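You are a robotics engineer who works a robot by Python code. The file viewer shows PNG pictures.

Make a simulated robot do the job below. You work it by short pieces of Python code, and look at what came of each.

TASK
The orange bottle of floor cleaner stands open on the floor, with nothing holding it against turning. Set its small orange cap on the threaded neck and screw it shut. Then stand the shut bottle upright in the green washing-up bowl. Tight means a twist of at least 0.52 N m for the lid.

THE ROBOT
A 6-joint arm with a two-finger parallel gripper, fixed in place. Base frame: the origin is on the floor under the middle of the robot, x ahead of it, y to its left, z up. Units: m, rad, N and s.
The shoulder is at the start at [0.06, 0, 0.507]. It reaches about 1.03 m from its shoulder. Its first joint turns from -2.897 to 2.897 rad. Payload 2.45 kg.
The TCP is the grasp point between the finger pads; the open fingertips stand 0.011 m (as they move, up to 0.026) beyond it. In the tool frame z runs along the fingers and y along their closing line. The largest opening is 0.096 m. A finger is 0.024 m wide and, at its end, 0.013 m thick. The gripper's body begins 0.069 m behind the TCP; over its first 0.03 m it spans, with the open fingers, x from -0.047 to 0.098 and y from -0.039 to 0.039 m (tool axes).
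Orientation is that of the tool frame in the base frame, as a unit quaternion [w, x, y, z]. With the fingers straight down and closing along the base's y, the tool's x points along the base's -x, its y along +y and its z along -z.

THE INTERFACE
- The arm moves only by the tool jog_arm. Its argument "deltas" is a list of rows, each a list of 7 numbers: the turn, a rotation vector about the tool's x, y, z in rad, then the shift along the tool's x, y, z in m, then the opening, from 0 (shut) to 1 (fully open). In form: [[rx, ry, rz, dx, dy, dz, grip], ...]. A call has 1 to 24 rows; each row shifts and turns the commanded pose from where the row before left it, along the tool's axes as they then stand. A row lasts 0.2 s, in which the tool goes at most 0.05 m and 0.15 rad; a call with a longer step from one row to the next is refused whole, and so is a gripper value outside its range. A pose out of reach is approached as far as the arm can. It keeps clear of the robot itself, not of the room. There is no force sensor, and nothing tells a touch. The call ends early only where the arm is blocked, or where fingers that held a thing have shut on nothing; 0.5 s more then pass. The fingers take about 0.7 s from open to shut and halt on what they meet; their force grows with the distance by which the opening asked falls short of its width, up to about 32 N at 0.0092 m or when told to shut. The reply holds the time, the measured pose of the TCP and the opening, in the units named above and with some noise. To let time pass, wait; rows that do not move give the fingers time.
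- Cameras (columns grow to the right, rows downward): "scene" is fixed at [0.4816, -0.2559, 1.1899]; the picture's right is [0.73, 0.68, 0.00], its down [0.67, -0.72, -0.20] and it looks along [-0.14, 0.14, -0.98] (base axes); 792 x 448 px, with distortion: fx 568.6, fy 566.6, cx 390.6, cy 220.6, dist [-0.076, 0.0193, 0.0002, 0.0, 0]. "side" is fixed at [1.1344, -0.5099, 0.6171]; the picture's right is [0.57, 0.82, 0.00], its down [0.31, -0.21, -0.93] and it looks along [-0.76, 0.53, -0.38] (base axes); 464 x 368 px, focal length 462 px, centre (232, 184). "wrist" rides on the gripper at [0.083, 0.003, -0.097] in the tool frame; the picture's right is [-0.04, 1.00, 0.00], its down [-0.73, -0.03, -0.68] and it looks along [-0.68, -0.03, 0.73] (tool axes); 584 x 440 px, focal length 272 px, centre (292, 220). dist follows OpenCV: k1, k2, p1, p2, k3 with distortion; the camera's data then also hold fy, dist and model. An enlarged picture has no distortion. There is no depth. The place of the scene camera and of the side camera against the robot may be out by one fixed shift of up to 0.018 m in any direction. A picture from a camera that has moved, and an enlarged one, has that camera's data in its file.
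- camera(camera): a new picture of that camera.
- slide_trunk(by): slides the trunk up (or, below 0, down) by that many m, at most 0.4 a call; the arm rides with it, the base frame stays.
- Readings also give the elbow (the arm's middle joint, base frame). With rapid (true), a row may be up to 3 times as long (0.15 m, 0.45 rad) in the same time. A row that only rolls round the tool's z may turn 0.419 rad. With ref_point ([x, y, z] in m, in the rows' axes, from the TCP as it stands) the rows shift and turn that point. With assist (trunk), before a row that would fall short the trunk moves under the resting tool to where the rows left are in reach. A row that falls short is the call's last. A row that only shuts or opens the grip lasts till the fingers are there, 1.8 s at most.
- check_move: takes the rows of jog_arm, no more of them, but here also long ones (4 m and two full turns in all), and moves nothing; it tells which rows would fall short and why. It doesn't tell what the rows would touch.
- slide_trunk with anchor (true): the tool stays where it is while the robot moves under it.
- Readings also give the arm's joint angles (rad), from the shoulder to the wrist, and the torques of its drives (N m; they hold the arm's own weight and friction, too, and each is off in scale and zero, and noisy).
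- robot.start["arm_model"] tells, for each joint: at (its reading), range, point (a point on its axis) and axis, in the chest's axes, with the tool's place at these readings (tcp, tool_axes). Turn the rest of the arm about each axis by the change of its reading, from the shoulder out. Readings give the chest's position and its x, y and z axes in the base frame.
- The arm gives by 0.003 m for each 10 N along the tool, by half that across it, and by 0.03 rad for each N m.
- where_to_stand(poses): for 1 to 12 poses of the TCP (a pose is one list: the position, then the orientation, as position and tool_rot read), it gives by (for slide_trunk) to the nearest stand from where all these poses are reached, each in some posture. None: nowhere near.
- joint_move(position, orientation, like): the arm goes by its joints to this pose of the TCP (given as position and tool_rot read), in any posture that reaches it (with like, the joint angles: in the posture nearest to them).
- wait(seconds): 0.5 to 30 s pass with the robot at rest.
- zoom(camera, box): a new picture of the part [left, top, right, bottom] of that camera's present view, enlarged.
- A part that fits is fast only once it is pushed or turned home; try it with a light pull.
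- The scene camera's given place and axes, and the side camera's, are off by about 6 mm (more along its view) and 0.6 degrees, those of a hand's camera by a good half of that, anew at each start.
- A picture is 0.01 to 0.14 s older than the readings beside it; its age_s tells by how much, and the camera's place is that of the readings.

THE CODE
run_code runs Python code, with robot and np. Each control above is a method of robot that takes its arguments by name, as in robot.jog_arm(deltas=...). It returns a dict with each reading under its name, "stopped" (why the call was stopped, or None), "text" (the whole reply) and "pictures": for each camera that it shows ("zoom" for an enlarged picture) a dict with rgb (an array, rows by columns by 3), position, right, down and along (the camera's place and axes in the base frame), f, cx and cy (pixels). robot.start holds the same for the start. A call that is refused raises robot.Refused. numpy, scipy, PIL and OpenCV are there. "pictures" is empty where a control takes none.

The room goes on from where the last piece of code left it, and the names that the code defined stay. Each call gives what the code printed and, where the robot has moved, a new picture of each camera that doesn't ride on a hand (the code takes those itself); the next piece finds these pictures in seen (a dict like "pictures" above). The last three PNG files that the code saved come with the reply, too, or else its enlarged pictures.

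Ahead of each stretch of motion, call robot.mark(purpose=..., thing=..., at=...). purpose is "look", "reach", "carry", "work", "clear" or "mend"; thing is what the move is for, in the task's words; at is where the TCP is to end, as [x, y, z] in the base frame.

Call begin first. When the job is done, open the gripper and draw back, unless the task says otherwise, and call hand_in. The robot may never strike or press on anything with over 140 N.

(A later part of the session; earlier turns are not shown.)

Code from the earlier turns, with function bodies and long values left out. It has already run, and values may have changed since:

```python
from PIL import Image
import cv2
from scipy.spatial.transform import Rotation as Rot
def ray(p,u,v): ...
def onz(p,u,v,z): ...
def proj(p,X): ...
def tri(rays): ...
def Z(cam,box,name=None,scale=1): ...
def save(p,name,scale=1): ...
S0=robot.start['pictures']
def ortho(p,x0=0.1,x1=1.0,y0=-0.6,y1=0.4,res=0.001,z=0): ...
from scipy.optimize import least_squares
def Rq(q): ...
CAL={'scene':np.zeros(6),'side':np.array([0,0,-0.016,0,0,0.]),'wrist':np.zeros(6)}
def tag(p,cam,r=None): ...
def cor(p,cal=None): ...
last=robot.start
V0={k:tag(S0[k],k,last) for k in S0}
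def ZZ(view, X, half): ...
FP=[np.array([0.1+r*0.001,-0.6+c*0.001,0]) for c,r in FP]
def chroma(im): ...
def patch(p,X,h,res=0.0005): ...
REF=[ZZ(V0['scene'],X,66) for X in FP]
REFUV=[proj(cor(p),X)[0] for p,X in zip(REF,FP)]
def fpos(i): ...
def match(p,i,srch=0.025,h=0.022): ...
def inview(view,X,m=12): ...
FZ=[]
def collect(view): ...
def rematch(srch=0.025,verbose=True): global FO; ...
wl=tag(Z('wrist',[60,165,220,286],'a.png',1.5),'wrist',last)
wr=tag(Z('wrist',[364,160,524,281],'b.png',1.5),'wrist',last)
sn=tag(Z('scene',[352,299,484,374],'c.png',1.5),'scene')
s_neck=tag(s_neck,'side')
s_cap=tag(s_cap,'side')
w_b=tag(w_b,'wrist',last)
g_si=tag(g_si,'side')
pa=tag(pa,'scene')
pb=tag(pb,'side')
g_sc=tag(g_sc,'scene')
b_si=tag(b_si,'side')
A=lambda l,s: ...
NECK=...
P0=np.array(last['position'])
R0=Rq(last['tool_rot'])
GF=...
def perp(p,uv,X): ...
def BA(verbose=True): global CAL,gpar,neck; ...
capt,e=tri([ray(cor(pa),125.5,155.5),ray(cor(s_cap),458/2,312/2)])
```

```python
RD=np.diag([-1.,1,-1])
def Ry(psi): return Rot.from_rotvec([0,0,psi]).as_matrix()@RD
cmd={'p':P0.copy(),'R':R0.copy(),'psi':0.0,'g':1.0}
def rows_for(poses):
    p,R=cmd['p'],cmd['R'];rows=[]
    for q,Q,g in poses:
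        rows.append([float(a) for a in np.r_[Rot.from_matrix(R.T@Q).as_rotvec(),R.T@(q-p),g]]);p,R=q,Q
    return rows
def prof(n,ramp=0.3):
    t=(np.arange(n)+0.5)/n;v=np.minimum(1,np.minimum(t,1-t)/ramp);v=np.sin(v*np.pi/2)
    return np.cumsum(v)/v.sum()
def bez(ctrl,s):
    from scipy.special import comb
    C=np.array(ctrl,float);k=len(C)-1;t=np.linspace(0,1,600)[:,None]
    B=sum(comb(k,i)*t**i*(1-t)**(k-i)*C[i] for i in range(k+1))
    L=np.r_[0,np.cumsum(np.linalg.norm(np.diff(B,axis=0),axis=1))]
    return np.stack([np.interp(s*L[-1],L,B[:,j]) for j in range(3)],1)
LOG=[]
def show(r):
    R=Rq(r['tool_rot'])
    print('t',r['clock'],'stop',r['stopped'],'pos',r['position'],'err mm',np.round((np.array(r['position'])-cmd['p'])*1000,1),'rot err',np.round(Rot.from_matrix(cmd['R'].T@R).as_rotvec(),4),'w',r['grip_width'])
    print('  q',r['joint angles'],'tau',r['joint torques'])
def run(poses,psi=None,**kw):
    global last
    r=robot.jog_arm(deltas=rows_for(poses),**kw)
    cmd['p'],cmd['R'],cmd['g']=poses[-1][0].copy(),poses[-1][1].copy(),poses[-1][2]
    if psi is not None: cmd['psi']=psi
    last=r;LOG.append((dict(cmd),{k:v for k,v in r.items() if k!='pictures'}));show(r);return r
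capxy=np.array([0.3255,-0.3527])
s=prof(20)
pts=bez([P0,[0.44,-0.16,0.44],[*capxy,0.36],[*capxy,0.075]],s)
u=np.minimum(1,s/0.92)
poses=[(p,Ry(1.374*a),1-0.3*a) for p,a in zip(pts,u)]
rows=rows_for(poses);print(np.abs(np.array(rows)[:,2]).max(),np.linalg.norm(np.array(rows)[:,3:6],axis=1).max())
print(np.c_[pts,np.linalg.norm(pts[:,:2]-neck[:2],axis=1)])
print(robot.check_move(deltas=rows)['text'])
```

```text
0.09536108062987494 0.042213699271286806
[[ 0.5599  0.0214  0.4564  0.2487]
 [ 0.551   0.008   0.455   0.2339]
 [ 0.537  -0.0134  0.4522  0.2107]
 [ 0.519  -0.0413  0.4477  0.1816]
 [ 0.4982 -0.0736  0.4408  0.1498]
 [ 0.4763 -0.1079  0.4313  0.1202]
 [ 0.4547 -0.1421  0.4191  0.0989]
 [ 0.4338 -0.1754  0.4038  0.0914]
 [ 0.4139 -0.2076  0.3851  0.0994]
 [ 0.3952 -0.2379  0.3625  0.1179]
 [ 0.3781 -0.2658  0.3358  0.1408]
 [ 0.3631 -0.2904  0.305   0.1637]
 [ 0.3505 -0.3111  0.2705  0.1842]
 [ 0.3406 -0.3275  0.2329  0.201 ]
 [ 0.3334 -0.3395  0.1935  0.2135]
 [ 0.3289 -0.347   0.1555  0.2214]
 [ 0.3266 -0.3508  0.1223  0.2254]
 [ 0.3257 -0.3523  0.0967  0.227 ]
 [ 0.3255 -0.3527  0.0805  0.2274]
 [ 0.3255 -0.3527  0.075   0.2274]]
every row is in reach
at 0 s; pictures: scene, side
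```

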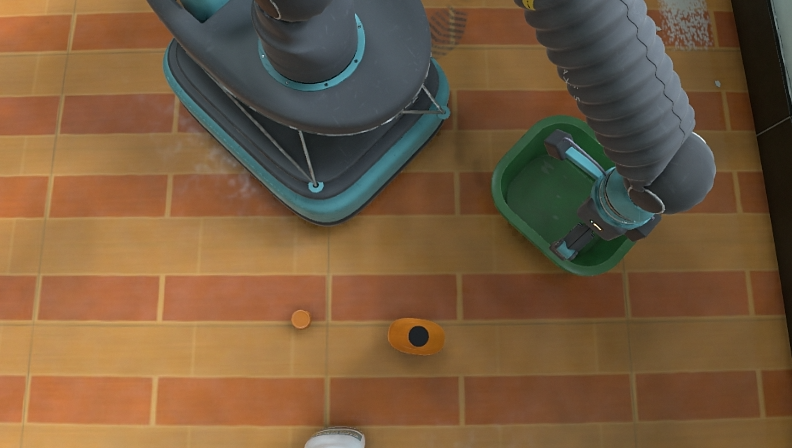

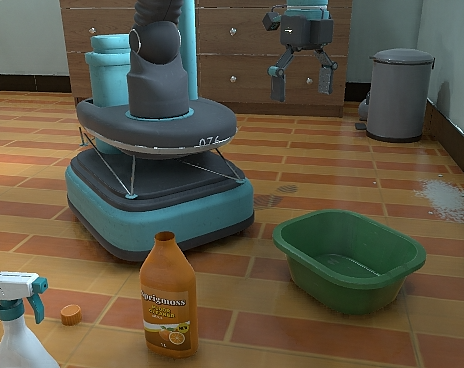

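```python
robot.mark(purpose='reach',thing='small orange cap',at=[0.3255,-0.3527,0.030])
r=run(poses,1.374)
def W(name=None,s=1.5):
    r=robot.camera(camera='wrist');p=tag(r['pictures']['wrist'],'wrist',last)
    if name: save(p,name,s)
    return p
W1=W('a.png')
wc=ZZ(W1,np.r_[capxy,0.012],70);save(wc,'b.png',1.5)
sg=ZZ(V0['side'],np.r_[capxy,0.06],70);save(sg,'c.png',2)
print(robot.camera(camera='wrist')['text'])
```

```text
t 4.4 stop None pos [0.3245, -0.3535, 0.0731] err mm [-1.  -0.8 -1.9] rot err [ 0.0028 -0.0003  0.0058] w 0.0671
  q [0.929, 1.054, 0.0, 2.037, 0.019, 0.051, -2.316] tau [-0.31, -18.53, 1.78, -0.07, -0.3, -0.51, 0.25]
taken
at 4 s; pictures: scene, side, a.png, b.png, c.png
```

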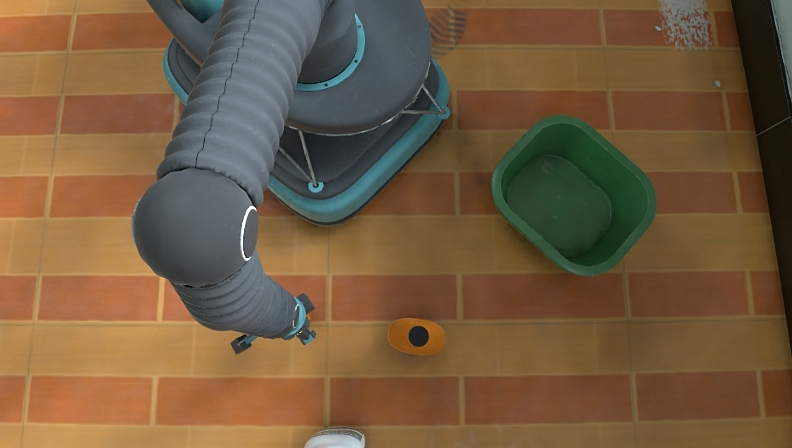

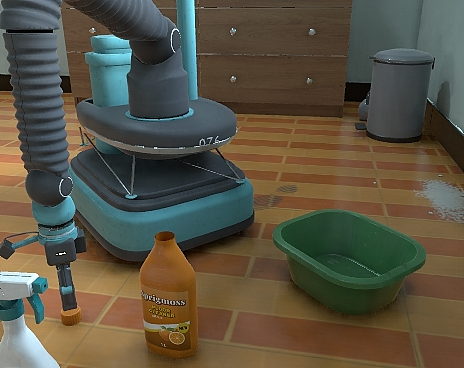

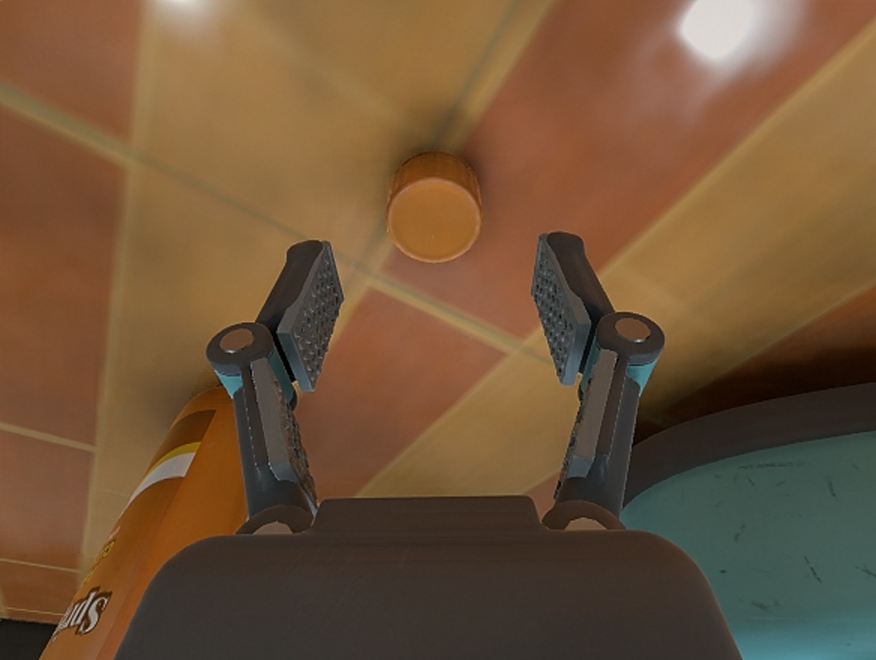

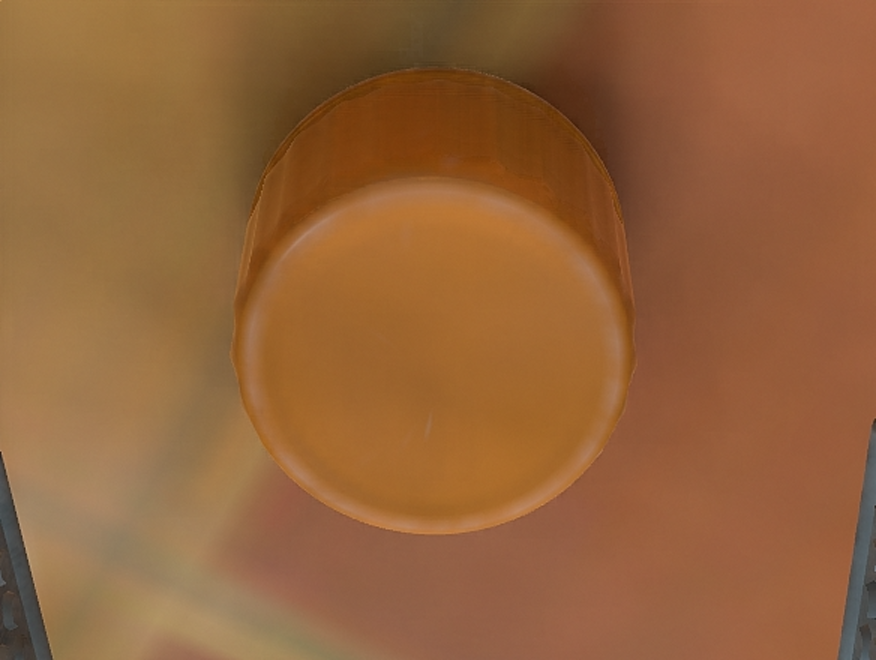

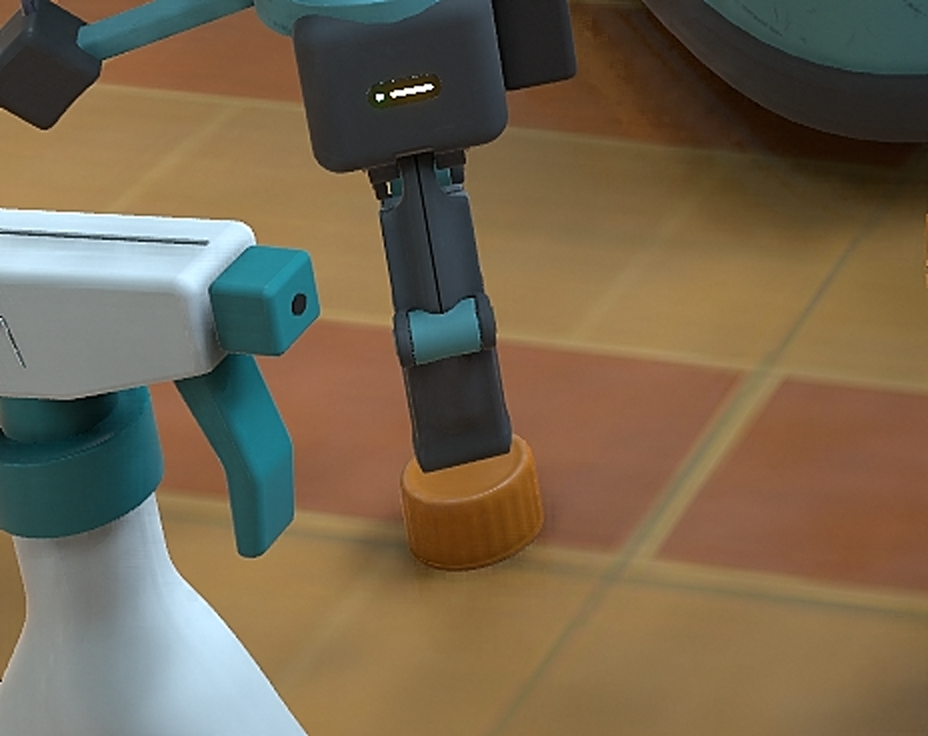

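```python
n0=len(FZ);collect(W1);rematch(0.008,True);BA()
def circ(P):
    P=np.array(P)[:,:2];s=least_squares(lambda x:np.linalg.norm(P-x[:2],axis=1)-x[2],np.r_[P.mean(0),0.02]);return s.x
top=A([(232,352),(636,360),(435,534),(290,478),(580,474),(430,174)],1.5)
for z in(0.021,0.0225,0.024):print(z,circ([onz(cor(wc),*uv,z) for uv in top]))
bot=A([(440,68),(266,172),(614,185),(340,94),(540,97)],1.5)
print(circ([onz(cor(wc),*uv,0.0005) for uv in bot]))
print(tri([ray(cor(pa),125.5,155.5),ray(cor(s_cap),458/2,312/2)]))
P=np.array(last['position']);R=Rq(last['tool_rot'])
print(proj(cor(sg),[P+R@[0.0133,-0.0468,-0.0275],P+R@[-0.0133,-0.0468,-0.0275],P+R@[0.012,-0.043,0.019],P+R@[-0.012,-0.043,0.019]])*2)
for i in range(4):
    w=W();print(w['position'],w['along'],w['right'])
print(last['text'])
tgt=np.array([0.3255,-0.3527,0.0315])
print(robot.check_move(deltas=rows_for([(cmd['p']+(tgt-cmd['p'])*a,cmd['R'],0.7) for a in prof(5)]))['text'])
save(sg,'c.png',1)
```

```text
side 0 0.996 [-0.   0.1]
side 1 0.994 [0.1 0.1]
side 3 0.975 [-0.2  0.1]
side 4 0.991 [-0.3 -0.2]
side 7 0.919 [0.2 0.4]
side 8 0.96 [ 0.1 -0.1]
side 10 0.861 [-0.1 -0.1]
side 13 0.959 [-0.1 -0.4]
side 14 0.0 None
wrist 4 0.995 [-0. -0.]
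wrist 5 0.997 [0.2 0.1]
wrist 6 0.997 [-0.   0.1]
wrist 9 0.997 [-0.  -0.1]
wrist 10 0.0 None
wrist 11 0.997 [ 0.  -0.1]
wrist 12 0.995 [-0.1  0. ]
wrist 15 0.0 None
wrist 0 0.699 [ 5. -5.]
wrist 1 0.842 [ 0.5 -2.5]
wrist 2 0.994 [ 0.2 -1.9]
wrist 3 0.0 None
wrist 4 0.0 None
wrist 5 0.995 [-2.  -4.2]
wrist 7 0.0 None
wrist 8 0.0 None
wrist 9 0.0 None
wrist 10 0.331 [5.3 2. ]
wrist 11 0.0 None
wrist 13 0.0 None
wrist 14 0.0 None
wrist 15 0.0 None
scene [  0.2  -1.7 -19.    3.9   3.7   5. ]
side [  6.9  -9.5 -12.6  -5.7   3.2   1. ]
wrist [-2.6  0.9 -0.6  2.6 -1.3 -2. ]
neck [ 0.5127 -0.224   0.2336  0.0171] sd [0.5129 0.5626 0.5711 0.1556]
[[ 0.0133  0.0612 -0.0365]
 [ 0.012   0.0486  0.0102]]
[0.64, 0.18, 0.45, 0.34]
0.021 [ 0.3257 -0.3532  0.0191]
0.0225 [ 0.3255 -0.3539  0.0189]
0.024 [ 0.3253 -0.3547  0.0187]
[ 0.3252 -0.3542  0.0197]
(array([ 0.3262, -0.3543,  0.0236]), [np.float64(0.0004935432802586081), np.float64(0.000493543280258518)])
[[394.1479 342.8211]
 [493.5103 320.4635]
 [421.8969 471.2203]
 [509.2358 450.249 ]]
[ 0.3048 -0.433   0.1699] [ 0.1645  0.6589 -0.734 ] [-0.9707  0.2405 -0.0016]
[ 0.3048 -0.433   0.1699] [ 0.1645  0.6589 -0.734 ] [-0.9707  0.2405 -0.0016]
[ 0.3048 -0.433   0.1699] [ 0.1645  0.6589 -0.734 ] [-0.9707  0.2405 -0.0016]
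[ 0.3048 -0.433   0.1699] [ 0.1645  0.6589 -0.734 ] [-0.9707  0.2405 -0.0016]
clock: 4.4
position: [0.3245, -0.3535, 0.0731]
tool_rot: [0.001, -0.632, 0.775, -0.001]
grip_width: 0.0671
joint angles: [0.929, 1.054, 0.0, 2.037, 0.019, 0.051, -2.316]
joint torques: [-0.31, -18.53, 1.78, -0.07, -0.3, -0.51, 0.25]
elbow: [0.2874, -0.3035, 0.677]
joints allow a turn about the tool's z of: [5.411, -0.873]
trunk travel left (down, up): [-0.042, 0.108]
chest position: [-0.0009, 0.0, 0.5067]
chest axes: [[1.0, 0.0, -0.0001], [0.0, 1.0, 0.0002], [0.0001, -0.0002, 1.0]]
every row is in reach
at 4 s; pictures: scene, side, c.png
```

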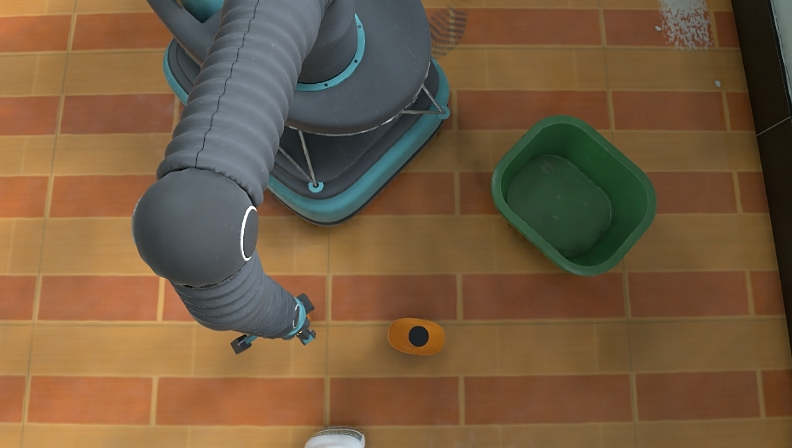

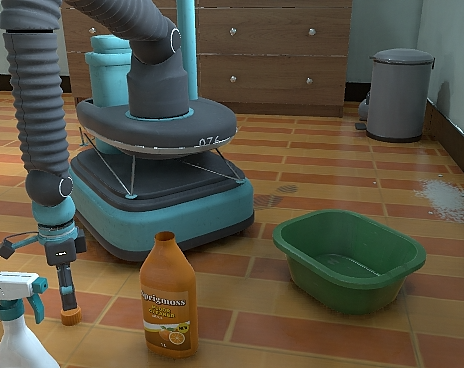

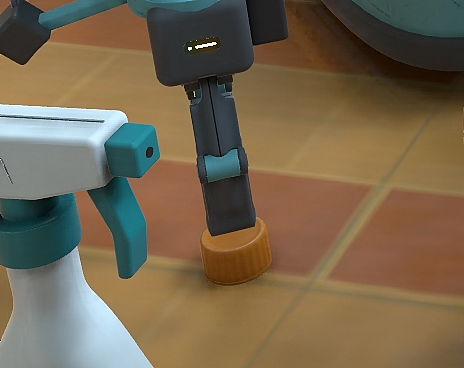

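```python
tgt=np.array([0.3262,-0.3534,0.0315]);p0=cmd['p'].copy()
robot.mark(purpose='reach',thing='small orange cap',at=[0.3255,-0.354,0.030])
poses=[(p0+(tgt-p0)*a,cmd['R'],0.7-0.15*a) for a in prof(5)]+[(tgt,cmd['R'],0.0)]
r=run(poses)
W2=W('a.png')
wc2=ZZ(W2,np.r_[capxy,0.012],100);save(wc2,'b.png',1.5)
sg2=ZZ(V0['side'],np.r_[capxy,0.03],39);save(sg2,'c.png',2)
```

```text
t 7.1 stop None pos [0.3255, -0.3538, 0.0317] err mm [-0.7 -0.4  0.2] rot err [-0.0015 -0.0013  0.003 ] w 0.0393
  q [0.927, 1.159, 0.0, 1.969, 0.021, 0.017, -2.318] tau [-0.81, -18.79, 2.57, -0.35, -0.17, -0.36, 0.1]
at 7 s; pictures: scene, side, a.png, b.png, c.png
```

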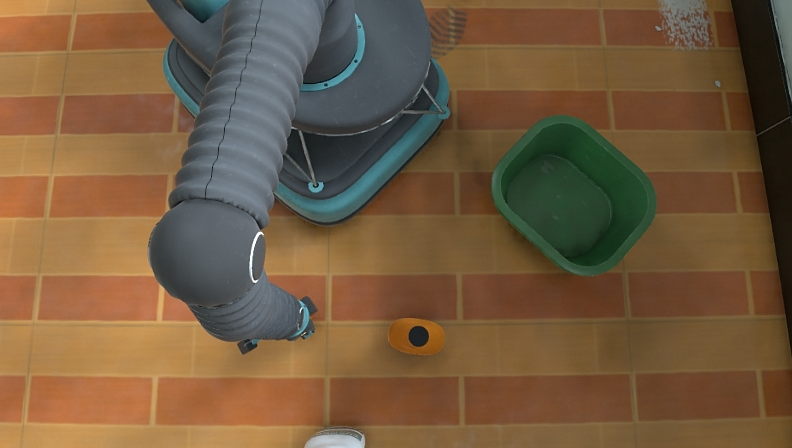

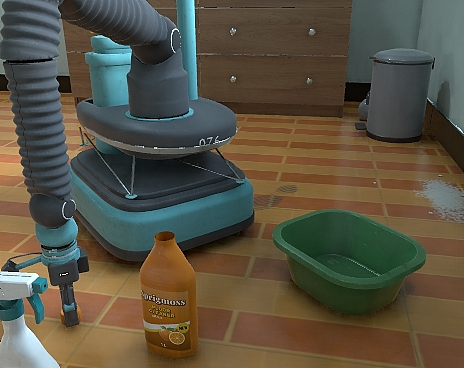

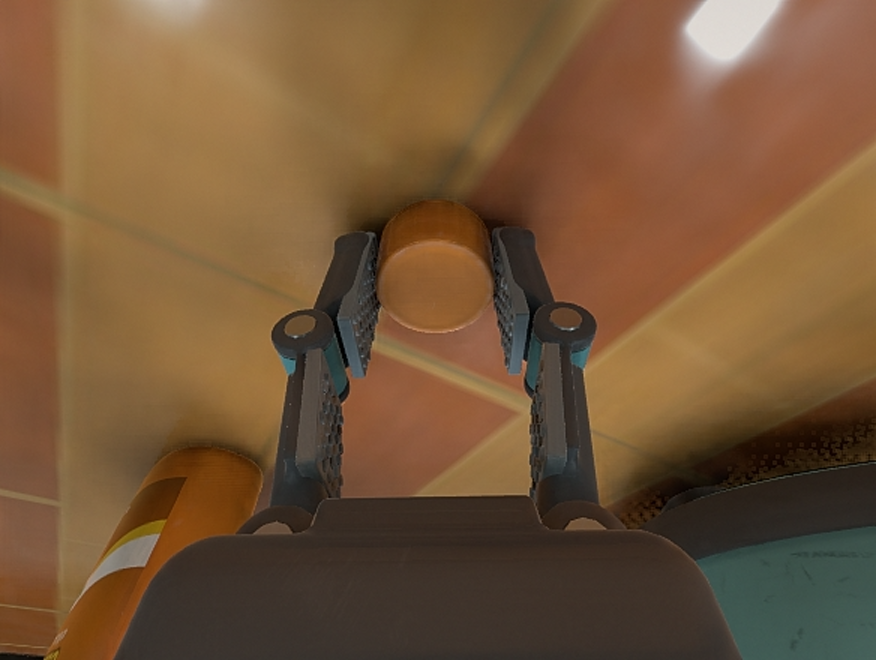

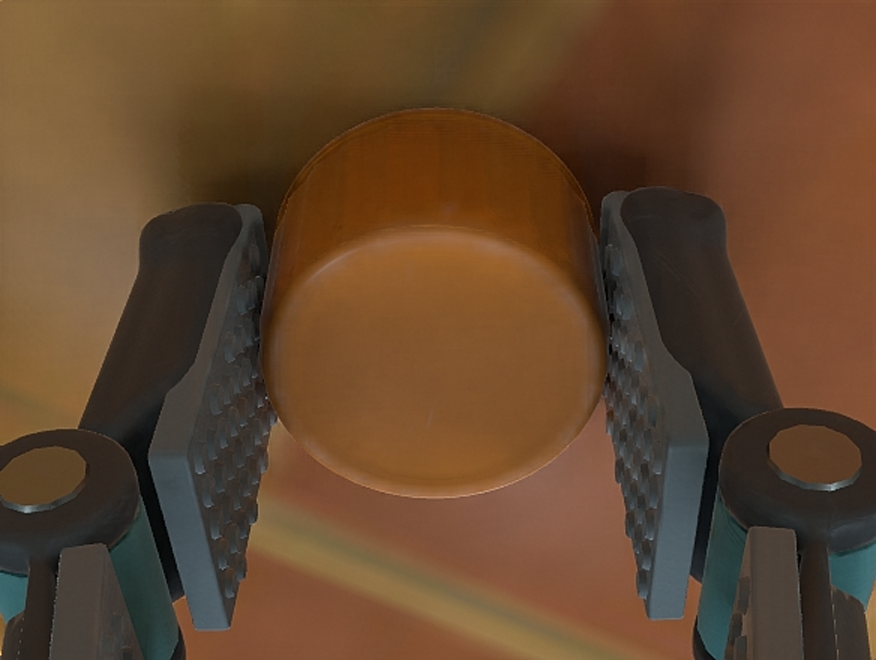

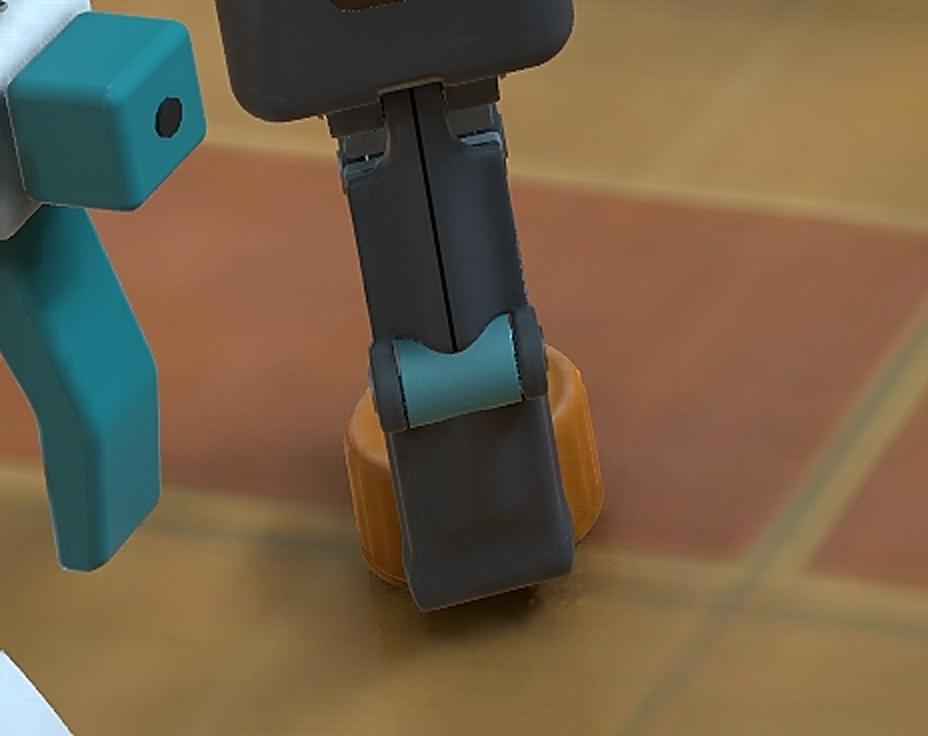

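```python
CAPB=0.0317
nk=neck.copy()
tgt=np.array([nk[0],nk[1],nk[2]+CAPB+0.022]);p0=cmd['p'].copy()
s=prof(16)
pts=bez([p0,[p0[0],p0[1],0.22],[0.40,-0.30,0.33],[nk[0]-0.01,nk[1]-0.007,0.36],tgt],s)
u=np.clip((s-0.03)/0.9,0,1)
poses=[(p,Ry(1.374+(2.44-1.374)*a),0.0) for p,a in zip(pts,u)]
rows=rows_for(poses)
print(np.c_[pts,np.linalg.norm(pts[:,:2]-neck[:2],axis=1)])
c=robot.check_move(deltas=rows)['text'];print(c)
if 'every row' in c:
    robot.mark(purpose='carry',thing='small orange cap',at=[float(nk[0]),float(nk[1]),0.255])
    r=run(poses,2.44)
    W3=W('a.png')
    wc3=ZZ(W3,nk[:3]+[0,0,0.02],90);save(wc3,'b.png',1.5)
    sg3=ZZ(V0['side'],nk[:3]+[0,0,0.025],42);save(sg3,'c.png',2)
```

```text
[[ 0.3262 -0.3534  0.0372  0.227 ]
 [ 0.3266 -0.3531  0.0536  0.2266]
 [ 0.3281 -0.3521  0.079   0.2248]
 [ 0.3316 -0.3496  0.1105  0.2205]
 [ 0.3377 -0.3452  0.1444  0.2129]
 [ 0.3465 -0.3389  0.1775  0.2021]
 [ 0.3581 -0.3307  0.2093  0.1879]
 [ 0.3728 -0.3204  0.2393  0.17  ]
 [ 0.3905 -0.308   0.2666  0.1483]
 [ 0.4114 -0.2935  0.2904  0.1229]
 [ 0.4354 -0.2769  0.3094  0.0937]
 [ 0.4623 -0.2584  0.3211  0.0611]
 [ 0.4883 -0.2407  0.3209  0.0296]
 [ 0.5057 -0.2288  0.3075  0.0085]
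 [ 0.5117 -0.2247  0.2929  0.0012]
 [ 0.5127 -0.224   0.2873  0.    ]]
every row is in reach
t 10.7 stop None pos [0.5127, -0.2231, 0.2877] err mm [-0.   0.9  0.4] rot err [0.0026 0.0012 0.0007] w 0.0393
  q [0.461, 0.625, 0.0, 1.988, 0.003, 0.525, -2.902] tau [-0.87, -18.0, 2.38, -6.34, -0.22, -0.24, 0.06]
at 11 s; pictures: scene, side, a.png, b.png, c.png
```

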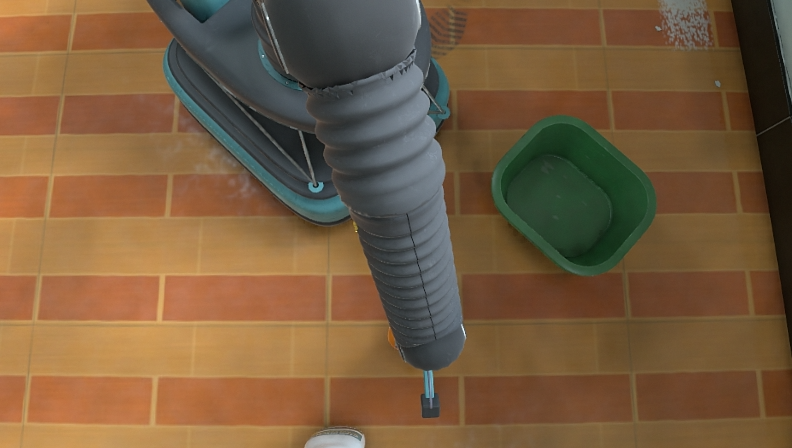

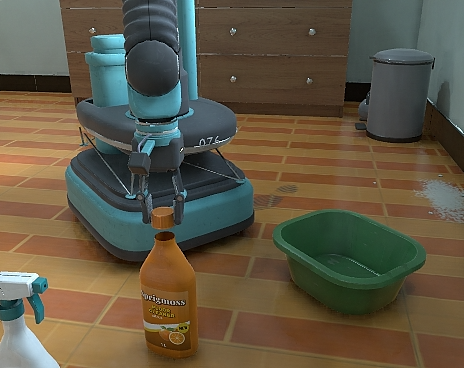

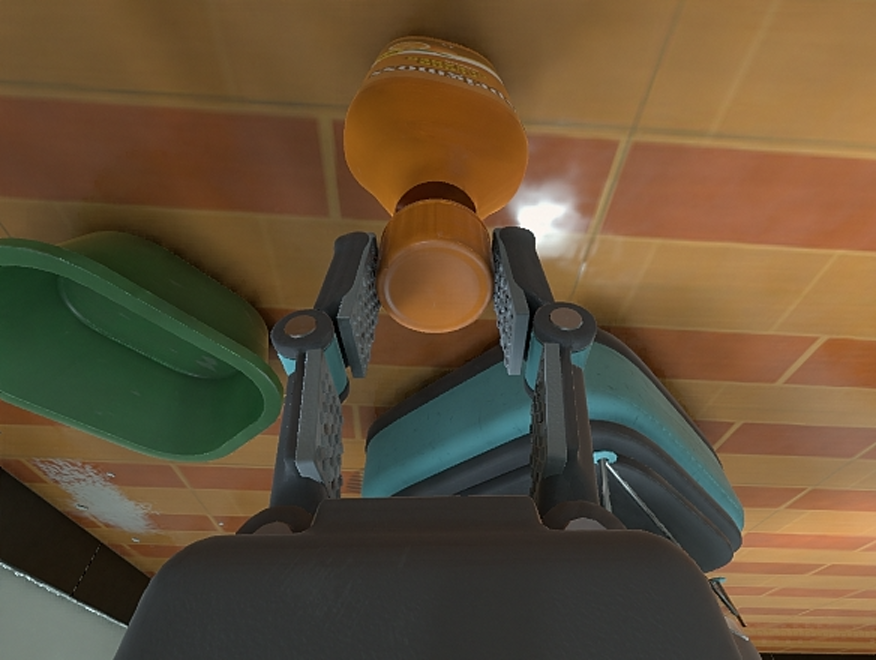

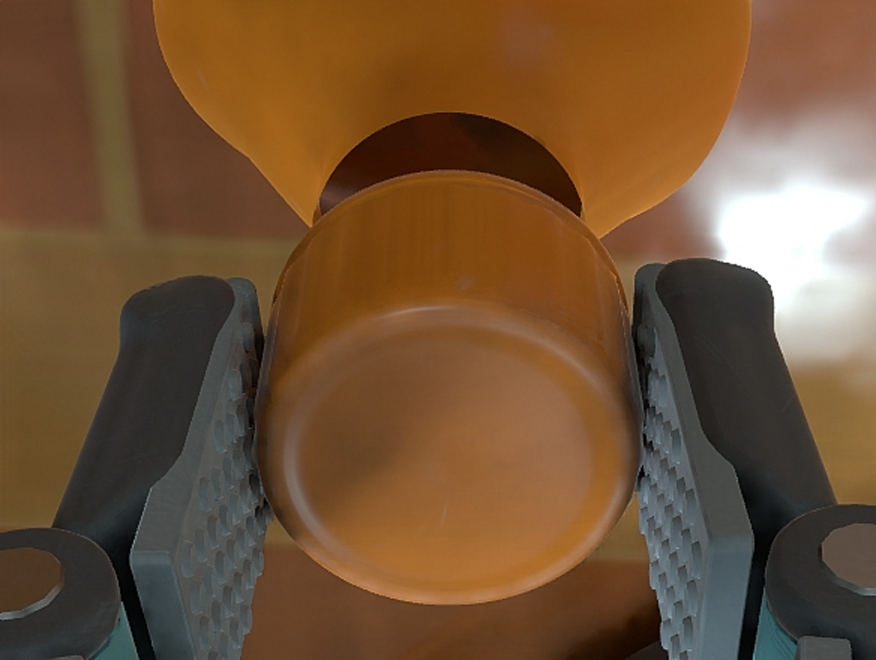

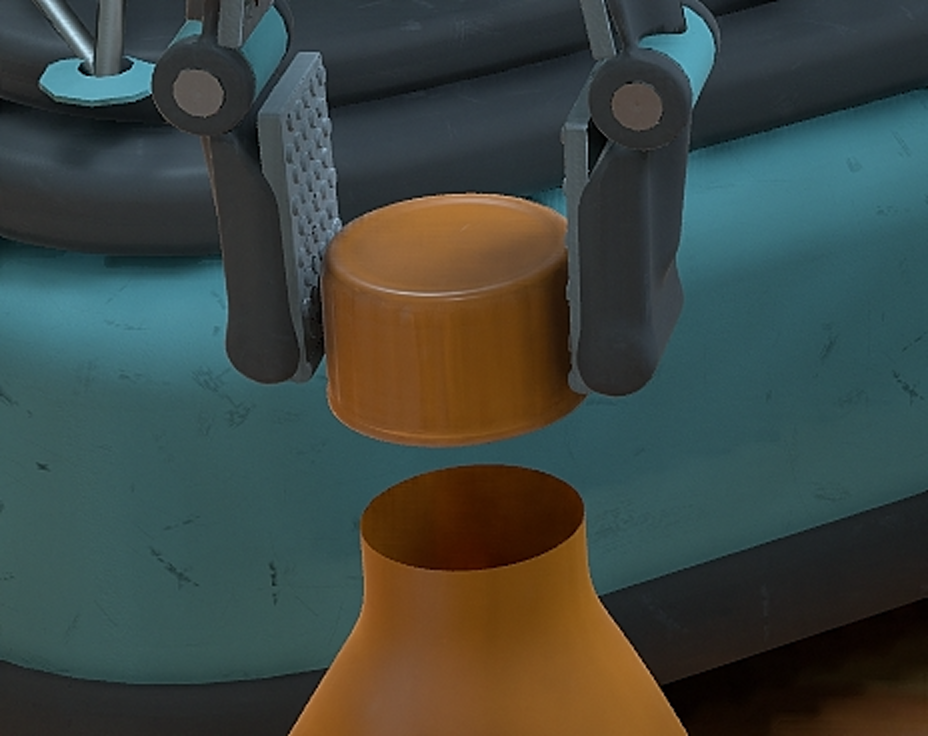

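```python
P3=np.array(last['position']);R3=Rq(last['tool_rot'])
npts=A([(450,112),(320,205),(582,208),(350,151),(550,151),(400,120),(500,120)],1.5)
def snap(p,uv,n,h=5):
    g=cv2.GaussianBlur(p['rgb'].astype(np.float32),(0,0),0.8);t=np.arange(-h,h+.01,0.1)
    q=(uv-0.5+t[:,None]*n).astype(np.float32)
    v=cv2.remap(g,q[None,:,0],q[None,:,1],cv2.INTER_LINEAR)[0]
    d=np.linalg.norm(v[10:]-v[:-10],axis=1);return uv+n*t[5+d.argmax()]
def ring(p,C,rad,angs,h=5):
    out=[];q=cor(p)
    for a in angs:
        f=lambda a:proj(q,C+rad*np.array([np.cos(a),np.sin(a),0]))[0]
        t=f(a+0.01)-f(a-0.01);t/=np.linalg.norm(t)
        out.append(snap(p,f(a),np.array([t[1],-t[0]]),h))
    return np.array(out)
ax=np.pi+2.44
npts=ring(wc3,neck[:3],neck[3],ax+np.linspace(-1.2,1.2,9),6)
print(npts*1.5)
print('wrist neck',circ([onz(cor(wc3),*uv,neck[2]) for uv in npts]))
NECK.append((wc3,npts));collect(W3);rematch(0.008,False);BA()
print('wrist neck',circ([onz(cor(wc3),*uv,neck[2]) for uv in npts]))
cb=P3+R3@[0,0,CAPB-0.0005];print('cap bottom by tcp',cb)
def overlay(p,circles,name,s):
    im=cv2.resize(p['rgb'],None,fx=s,fy=s,interpolation=cv2.INTER_CUBIC)
    for C,rad,col in circles:
        a=np.linspace(0,2*np.pi,48)
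        for u,v in proj(cor(p),C+rad*np.c_[np.cos(a),np.sin(a),0*a])*s-0.5: cv2.circle(im,(int(round(u)),int(round(v))),1,col,-1)
    Image.fromarray(im).save(name)
cs=[(neck[:3],neck[3],(0,255,0)),(cb,0.0197,(0,255,255)),(cb+[0,0,0.0215],0.019,(255,255,255))]
overlay(wc3,cs,'a.png',1.5);overlay(sg3,cs,'b.png',2);overlay(sn,cs[:1],'c.png',1.5)
```

```text
[[577.3906 190.8843]
 [553.8139 156.4947]
 [519.9075 130.6319]
 [479.2732 115.5666]
 [435.9818 112.5836]
 [394.8555 123.0344]
 [359.4071 142.6954]
 [332.4654 170.3334]
 [316.5366 203.5573]]
wrist neck [ 0.5117 -0.2242  0.0172]
scene [ -2.9  -2.4 -18.4   4.5   0.8   4.9]
side [  7.  -10.3 -12.4  -5.4   3.    0.3]
wrist [-2.   0.7 -1.   1.5 -2.8 -1.8]
neck [ 0.5122 -0.2241  0.2334  0.0171] sd [0.3355 0.3029 0.4893 0.1471]
[[ 0.0135  0.0614 -0.0367]
 [ 0.0121  0.0487  0.0102]]
[0.67, 0.27, 0.5, 0.37]
wrist neck [ 0.5118 -0.2242  0.0172]
cap bottom by tcp [ 0.5128 -0.2231  0.2565]
at 11 s; pictures: a.png, b.png, c.png
```

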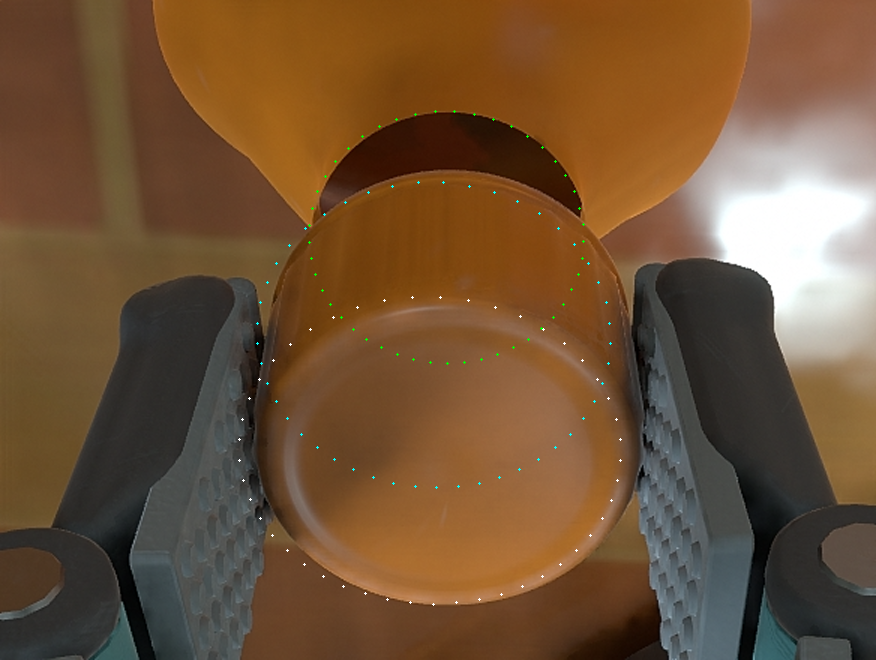

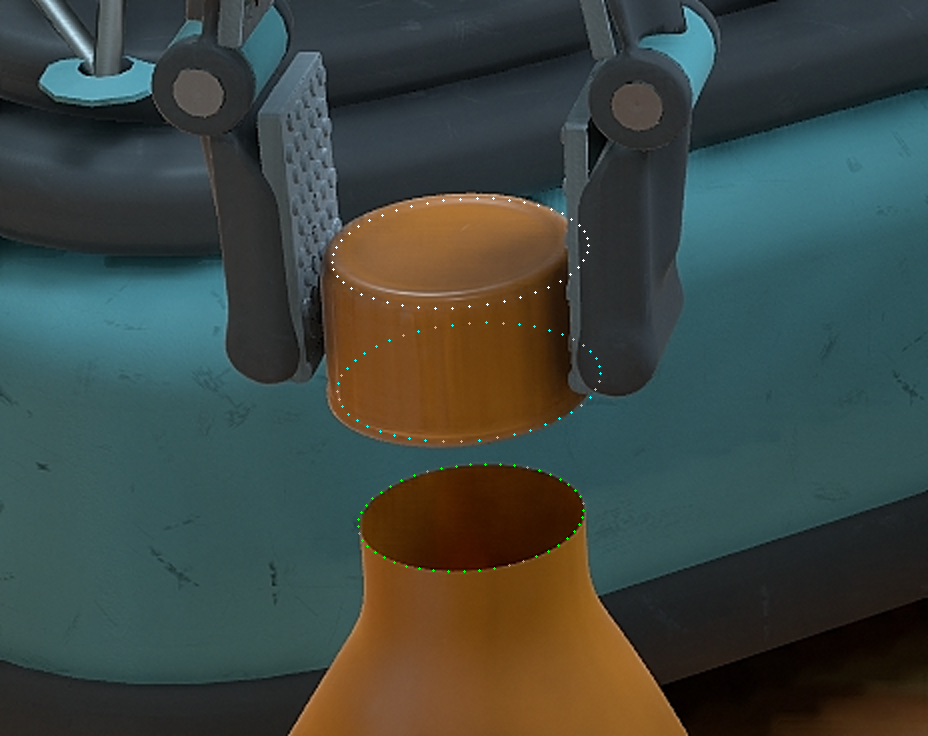

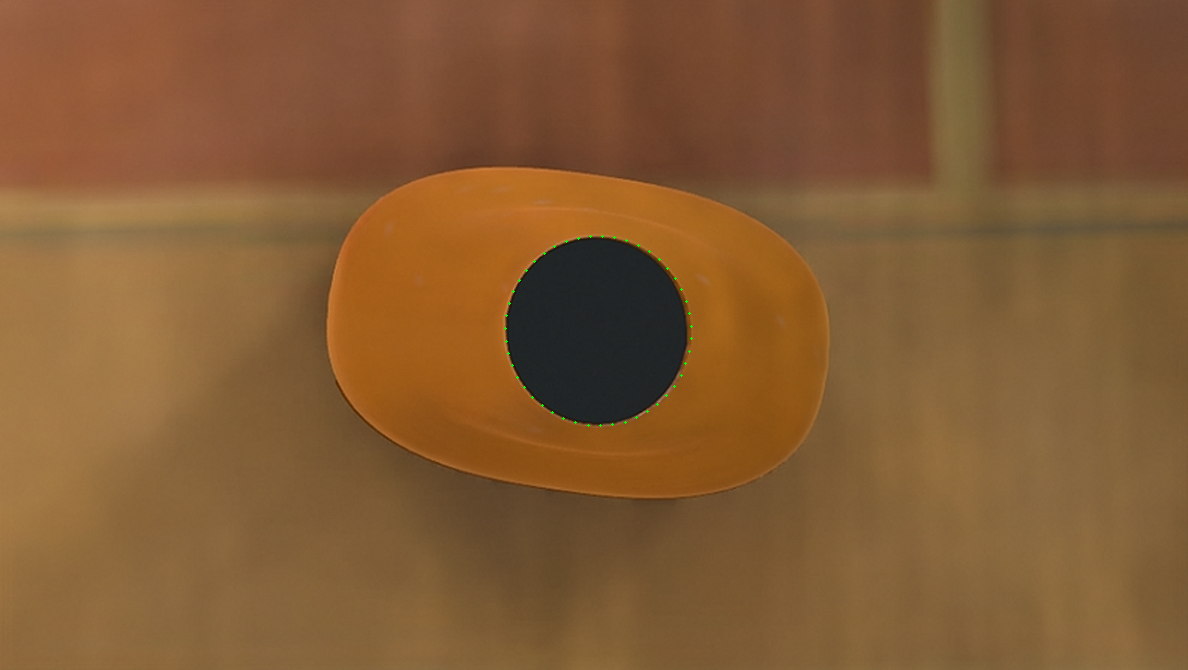

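```python
def tool_on_x(p,uv,P,R,x):
    o,d=ray(cor(p),*uv);o=R.T@(o-P);d=R.T@d;return o+d*(x-o[0])/d[0]
P2=np.array(LOG[1][1]['position']);R2=Rq(LOG[1][1]['tool_rot']);P1=np.array(LOG[0][1]['position']);R1=Rq(LOG[0][1]['tool_rot'])
print('open',tool_on_x(wl,A((235,462),1.5),P0,R0,0.0135),tool_on_x(wr,A((628,438),1.5),P0,R0,0.0135))
print('0.067',tool_on_x(W1,A((236,339),1.5),P1,R1,0.0135),tool_on_x(W1,A((632,328),1.5),P1,R1,0.0135))
print('shut',tool_on_x(wc2,A((40,476),1.5),P2,R2,0.0135),tool_on_x(wc2,A((815,454),1.5),P2,R2,0.0135))
print('side',tool_on_x(sg3,A((198,93),2),P3,R3,0.0135),tool_on_x(sg3,A((637,106),2),P3,R3,0.0135))
for w,P,R in((V0['wrist'],P0,R0),(W1,P1,R1),(W2,P2,R2),(W3,P3,R3)): print(R.T@(w['position']-P),R.T@w['along'])
c0=cb+R3@[0,0.0017,0.0005]
e1=ring(wc3,c0,0.0198,ax+np.linspace(-1.2,1.2,11),4);e2=ring(sg3,c0,0.0198,-0.44+np.linspace(-1.4,1.0,11),3)
def f(x): return [np.linalg.norm(onz(cor(p),*uv,x[2])[:2]-x[:2])-x[3] for p,e in((wc3,e1),(sg3,e2)) for uv in e]
s=least_squares(f,np.r_[c0,0.0198],x_scale=0.001);print(s.x,np.std(s.fun),'tool',R3.T@(s.x[:3]-P3))
for z in(0.2555,0.256,0.2565):print(z,circ([onz(cor(wc3),*uv,z) for uv in e1]),circ([onz(cor(sg3),*uv,z) for uv in e2]))
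cs=[(neck[:3],neck[3],(0,255,0)),(s.x[:3],s.x[3],(0,255,255)),(s.x[:3]+[0,0,0.0225],0.0188,(255,255,255))]
overlay(wc3,cs,'a.png',1.5);overlay(sg3,cs,'b.png',2)
```

```text
open [ 0.0135 -0.0619 -0.0364] [ 0.0135  0.0616 -0.0363]
0.067 [ 0.0135 -0.0471 -0.0278] [ 0.0135  0.0466 -0.0278]
shut [ 0.0135 -0.0334 -0.0205] [ 0.0135  0.0328 -0.0205]
side [ 0.0135  0.0336 -0.0209] [ 0.0135 -0.0312 -0.021 ]
[ 0.0823  0.0036 -0.095 ] [-0.6794 -0.0292  0.7332]
[ 0.0818  0.003  -0.0968] [-0.6783 -0.0265  0.7343]
[ 0.0831  0.0033 -0.0951] [-0.6791 -0.0285  0.7333]
[ 0.0825  0.0053 -0.0952] [-0.6777 -0.0274  0.7349]
[ 0.5119 -0.2245  0.2558  0.0199] 0.00012550912156196651 tool [0.0003 0.0017 0.0319]
0.2555 [ 0.5115 -0.2243  0.0202] [ 0.5117 -0.2244  0.0197]
0.256 [ 0.5118 -0.2246  0.0201] [ 0.5126 -0.2248  0.0197]
0.2565 [ 0.512  -0.2248  0.02  ] [ 0.5135 -0.2253  0.0197]
at 11 s; pictures: a.png, b.png
```

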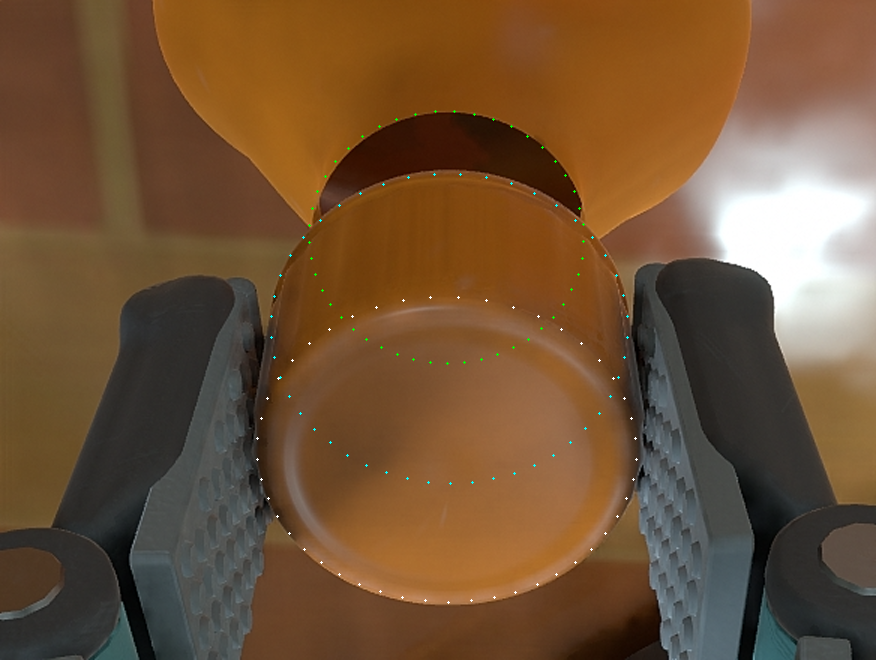

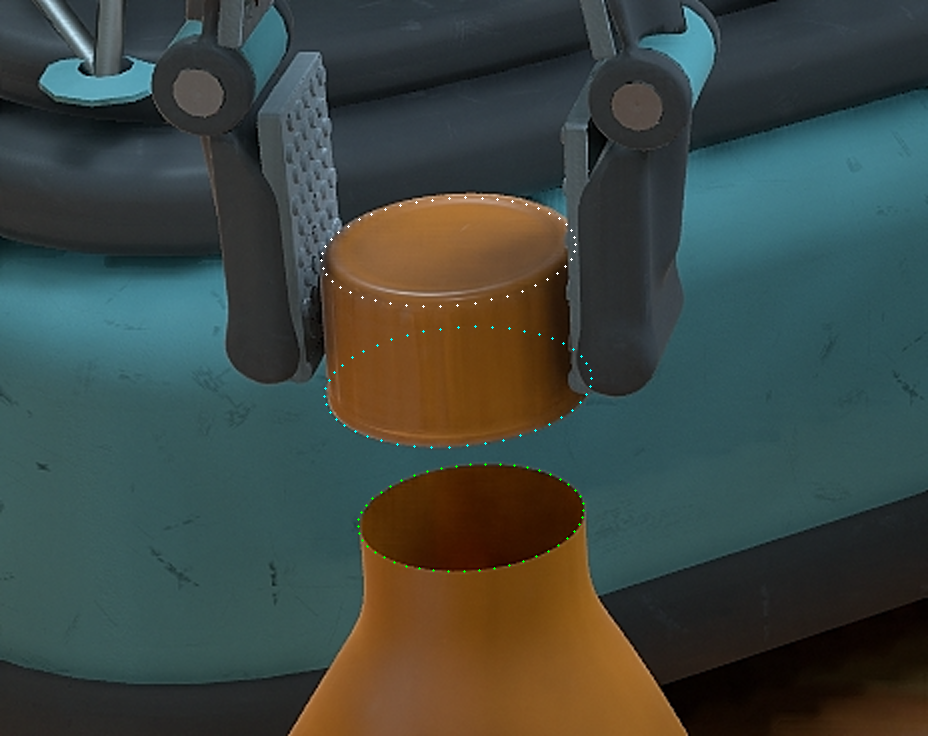

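```python
AX=np.array([0.5128,-0.2237])
BOXN=[122,196,206,263];BOXB=[110,262,230,357]
lab0=tag(Z('side',BOXB),'side');nk0=tag(Z('side',BOXN),'side')
def goz(z,n,psi=None,g=0.0,ramp=0.3):
    p0=cmd['p'].copy();t=np.r_[AX,z];a0=cmd['psi'];a1=a0 if psi is None else psi
    return run([(p0+(t-p0)*a,Ry(a0+(a1-a0)*a),g) for a in prof(n,ramp)],a1)
HIST=[]
def look():
    w=W();wz=tag(Z('wrist',[202,110,382,246]),'wrist',last);n=tag(Z('side',BOXN),'side');b=tag(Z('side',BOXB),'side')
    HIST.append((dict(cmd),w,wz,n,b))
    save(np.hstack([w['rgb'],wz['rgb']]),'a.png',1.2);save(np.hstack([n['rgb'],b['rgb']]),'b.png',1.6)
    R=w['Rt'];print('tcp by cam',w['position']-R@[0.0825,0.0035,-0.0955],'cmd',cmd['p'])
    g=lambda p:cv2.cvtColor(p['rgb'],cv2.COLOR_RGB2GRAY).astype(np.float32)
    T=g(lab0)[120:225,170:270];m=cv2.matchTemplate(g(b),T,cv2.TM_CCOEFF_NORMED);r_,c_=np.unravel_index(m.argmax(),m.shape)
    print('label shift px',c_-170,r_-120,round(float(m.max()),3))
robot.mark(purpose='carry',thing='small orange cap',at=[0.5125,-0.224,0.253])
goz(0.2530,6);look()
```

```text
t 12.2 stop None pos [0.5112, -0.2227, 0.2609] err mm [-1.6  1.   7.9] rot err [0.0007 0.0019 0.0007] w 0.0393
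  q [0.459, 0.681, 0.0, 1.984, 0.0, 0.476, -2.897] tau [-0.47, -10.66, 2.42, -2.62, -0.21, -1.44, 0.02]
tcp by cam [ 0.5136 -0.2238  0.2622] cmd [ 0.5128 -0.2237  0.253 ]
label shift px 0 1 0.925
at 12 s; pictures: scene, side, a.png, b.png
```

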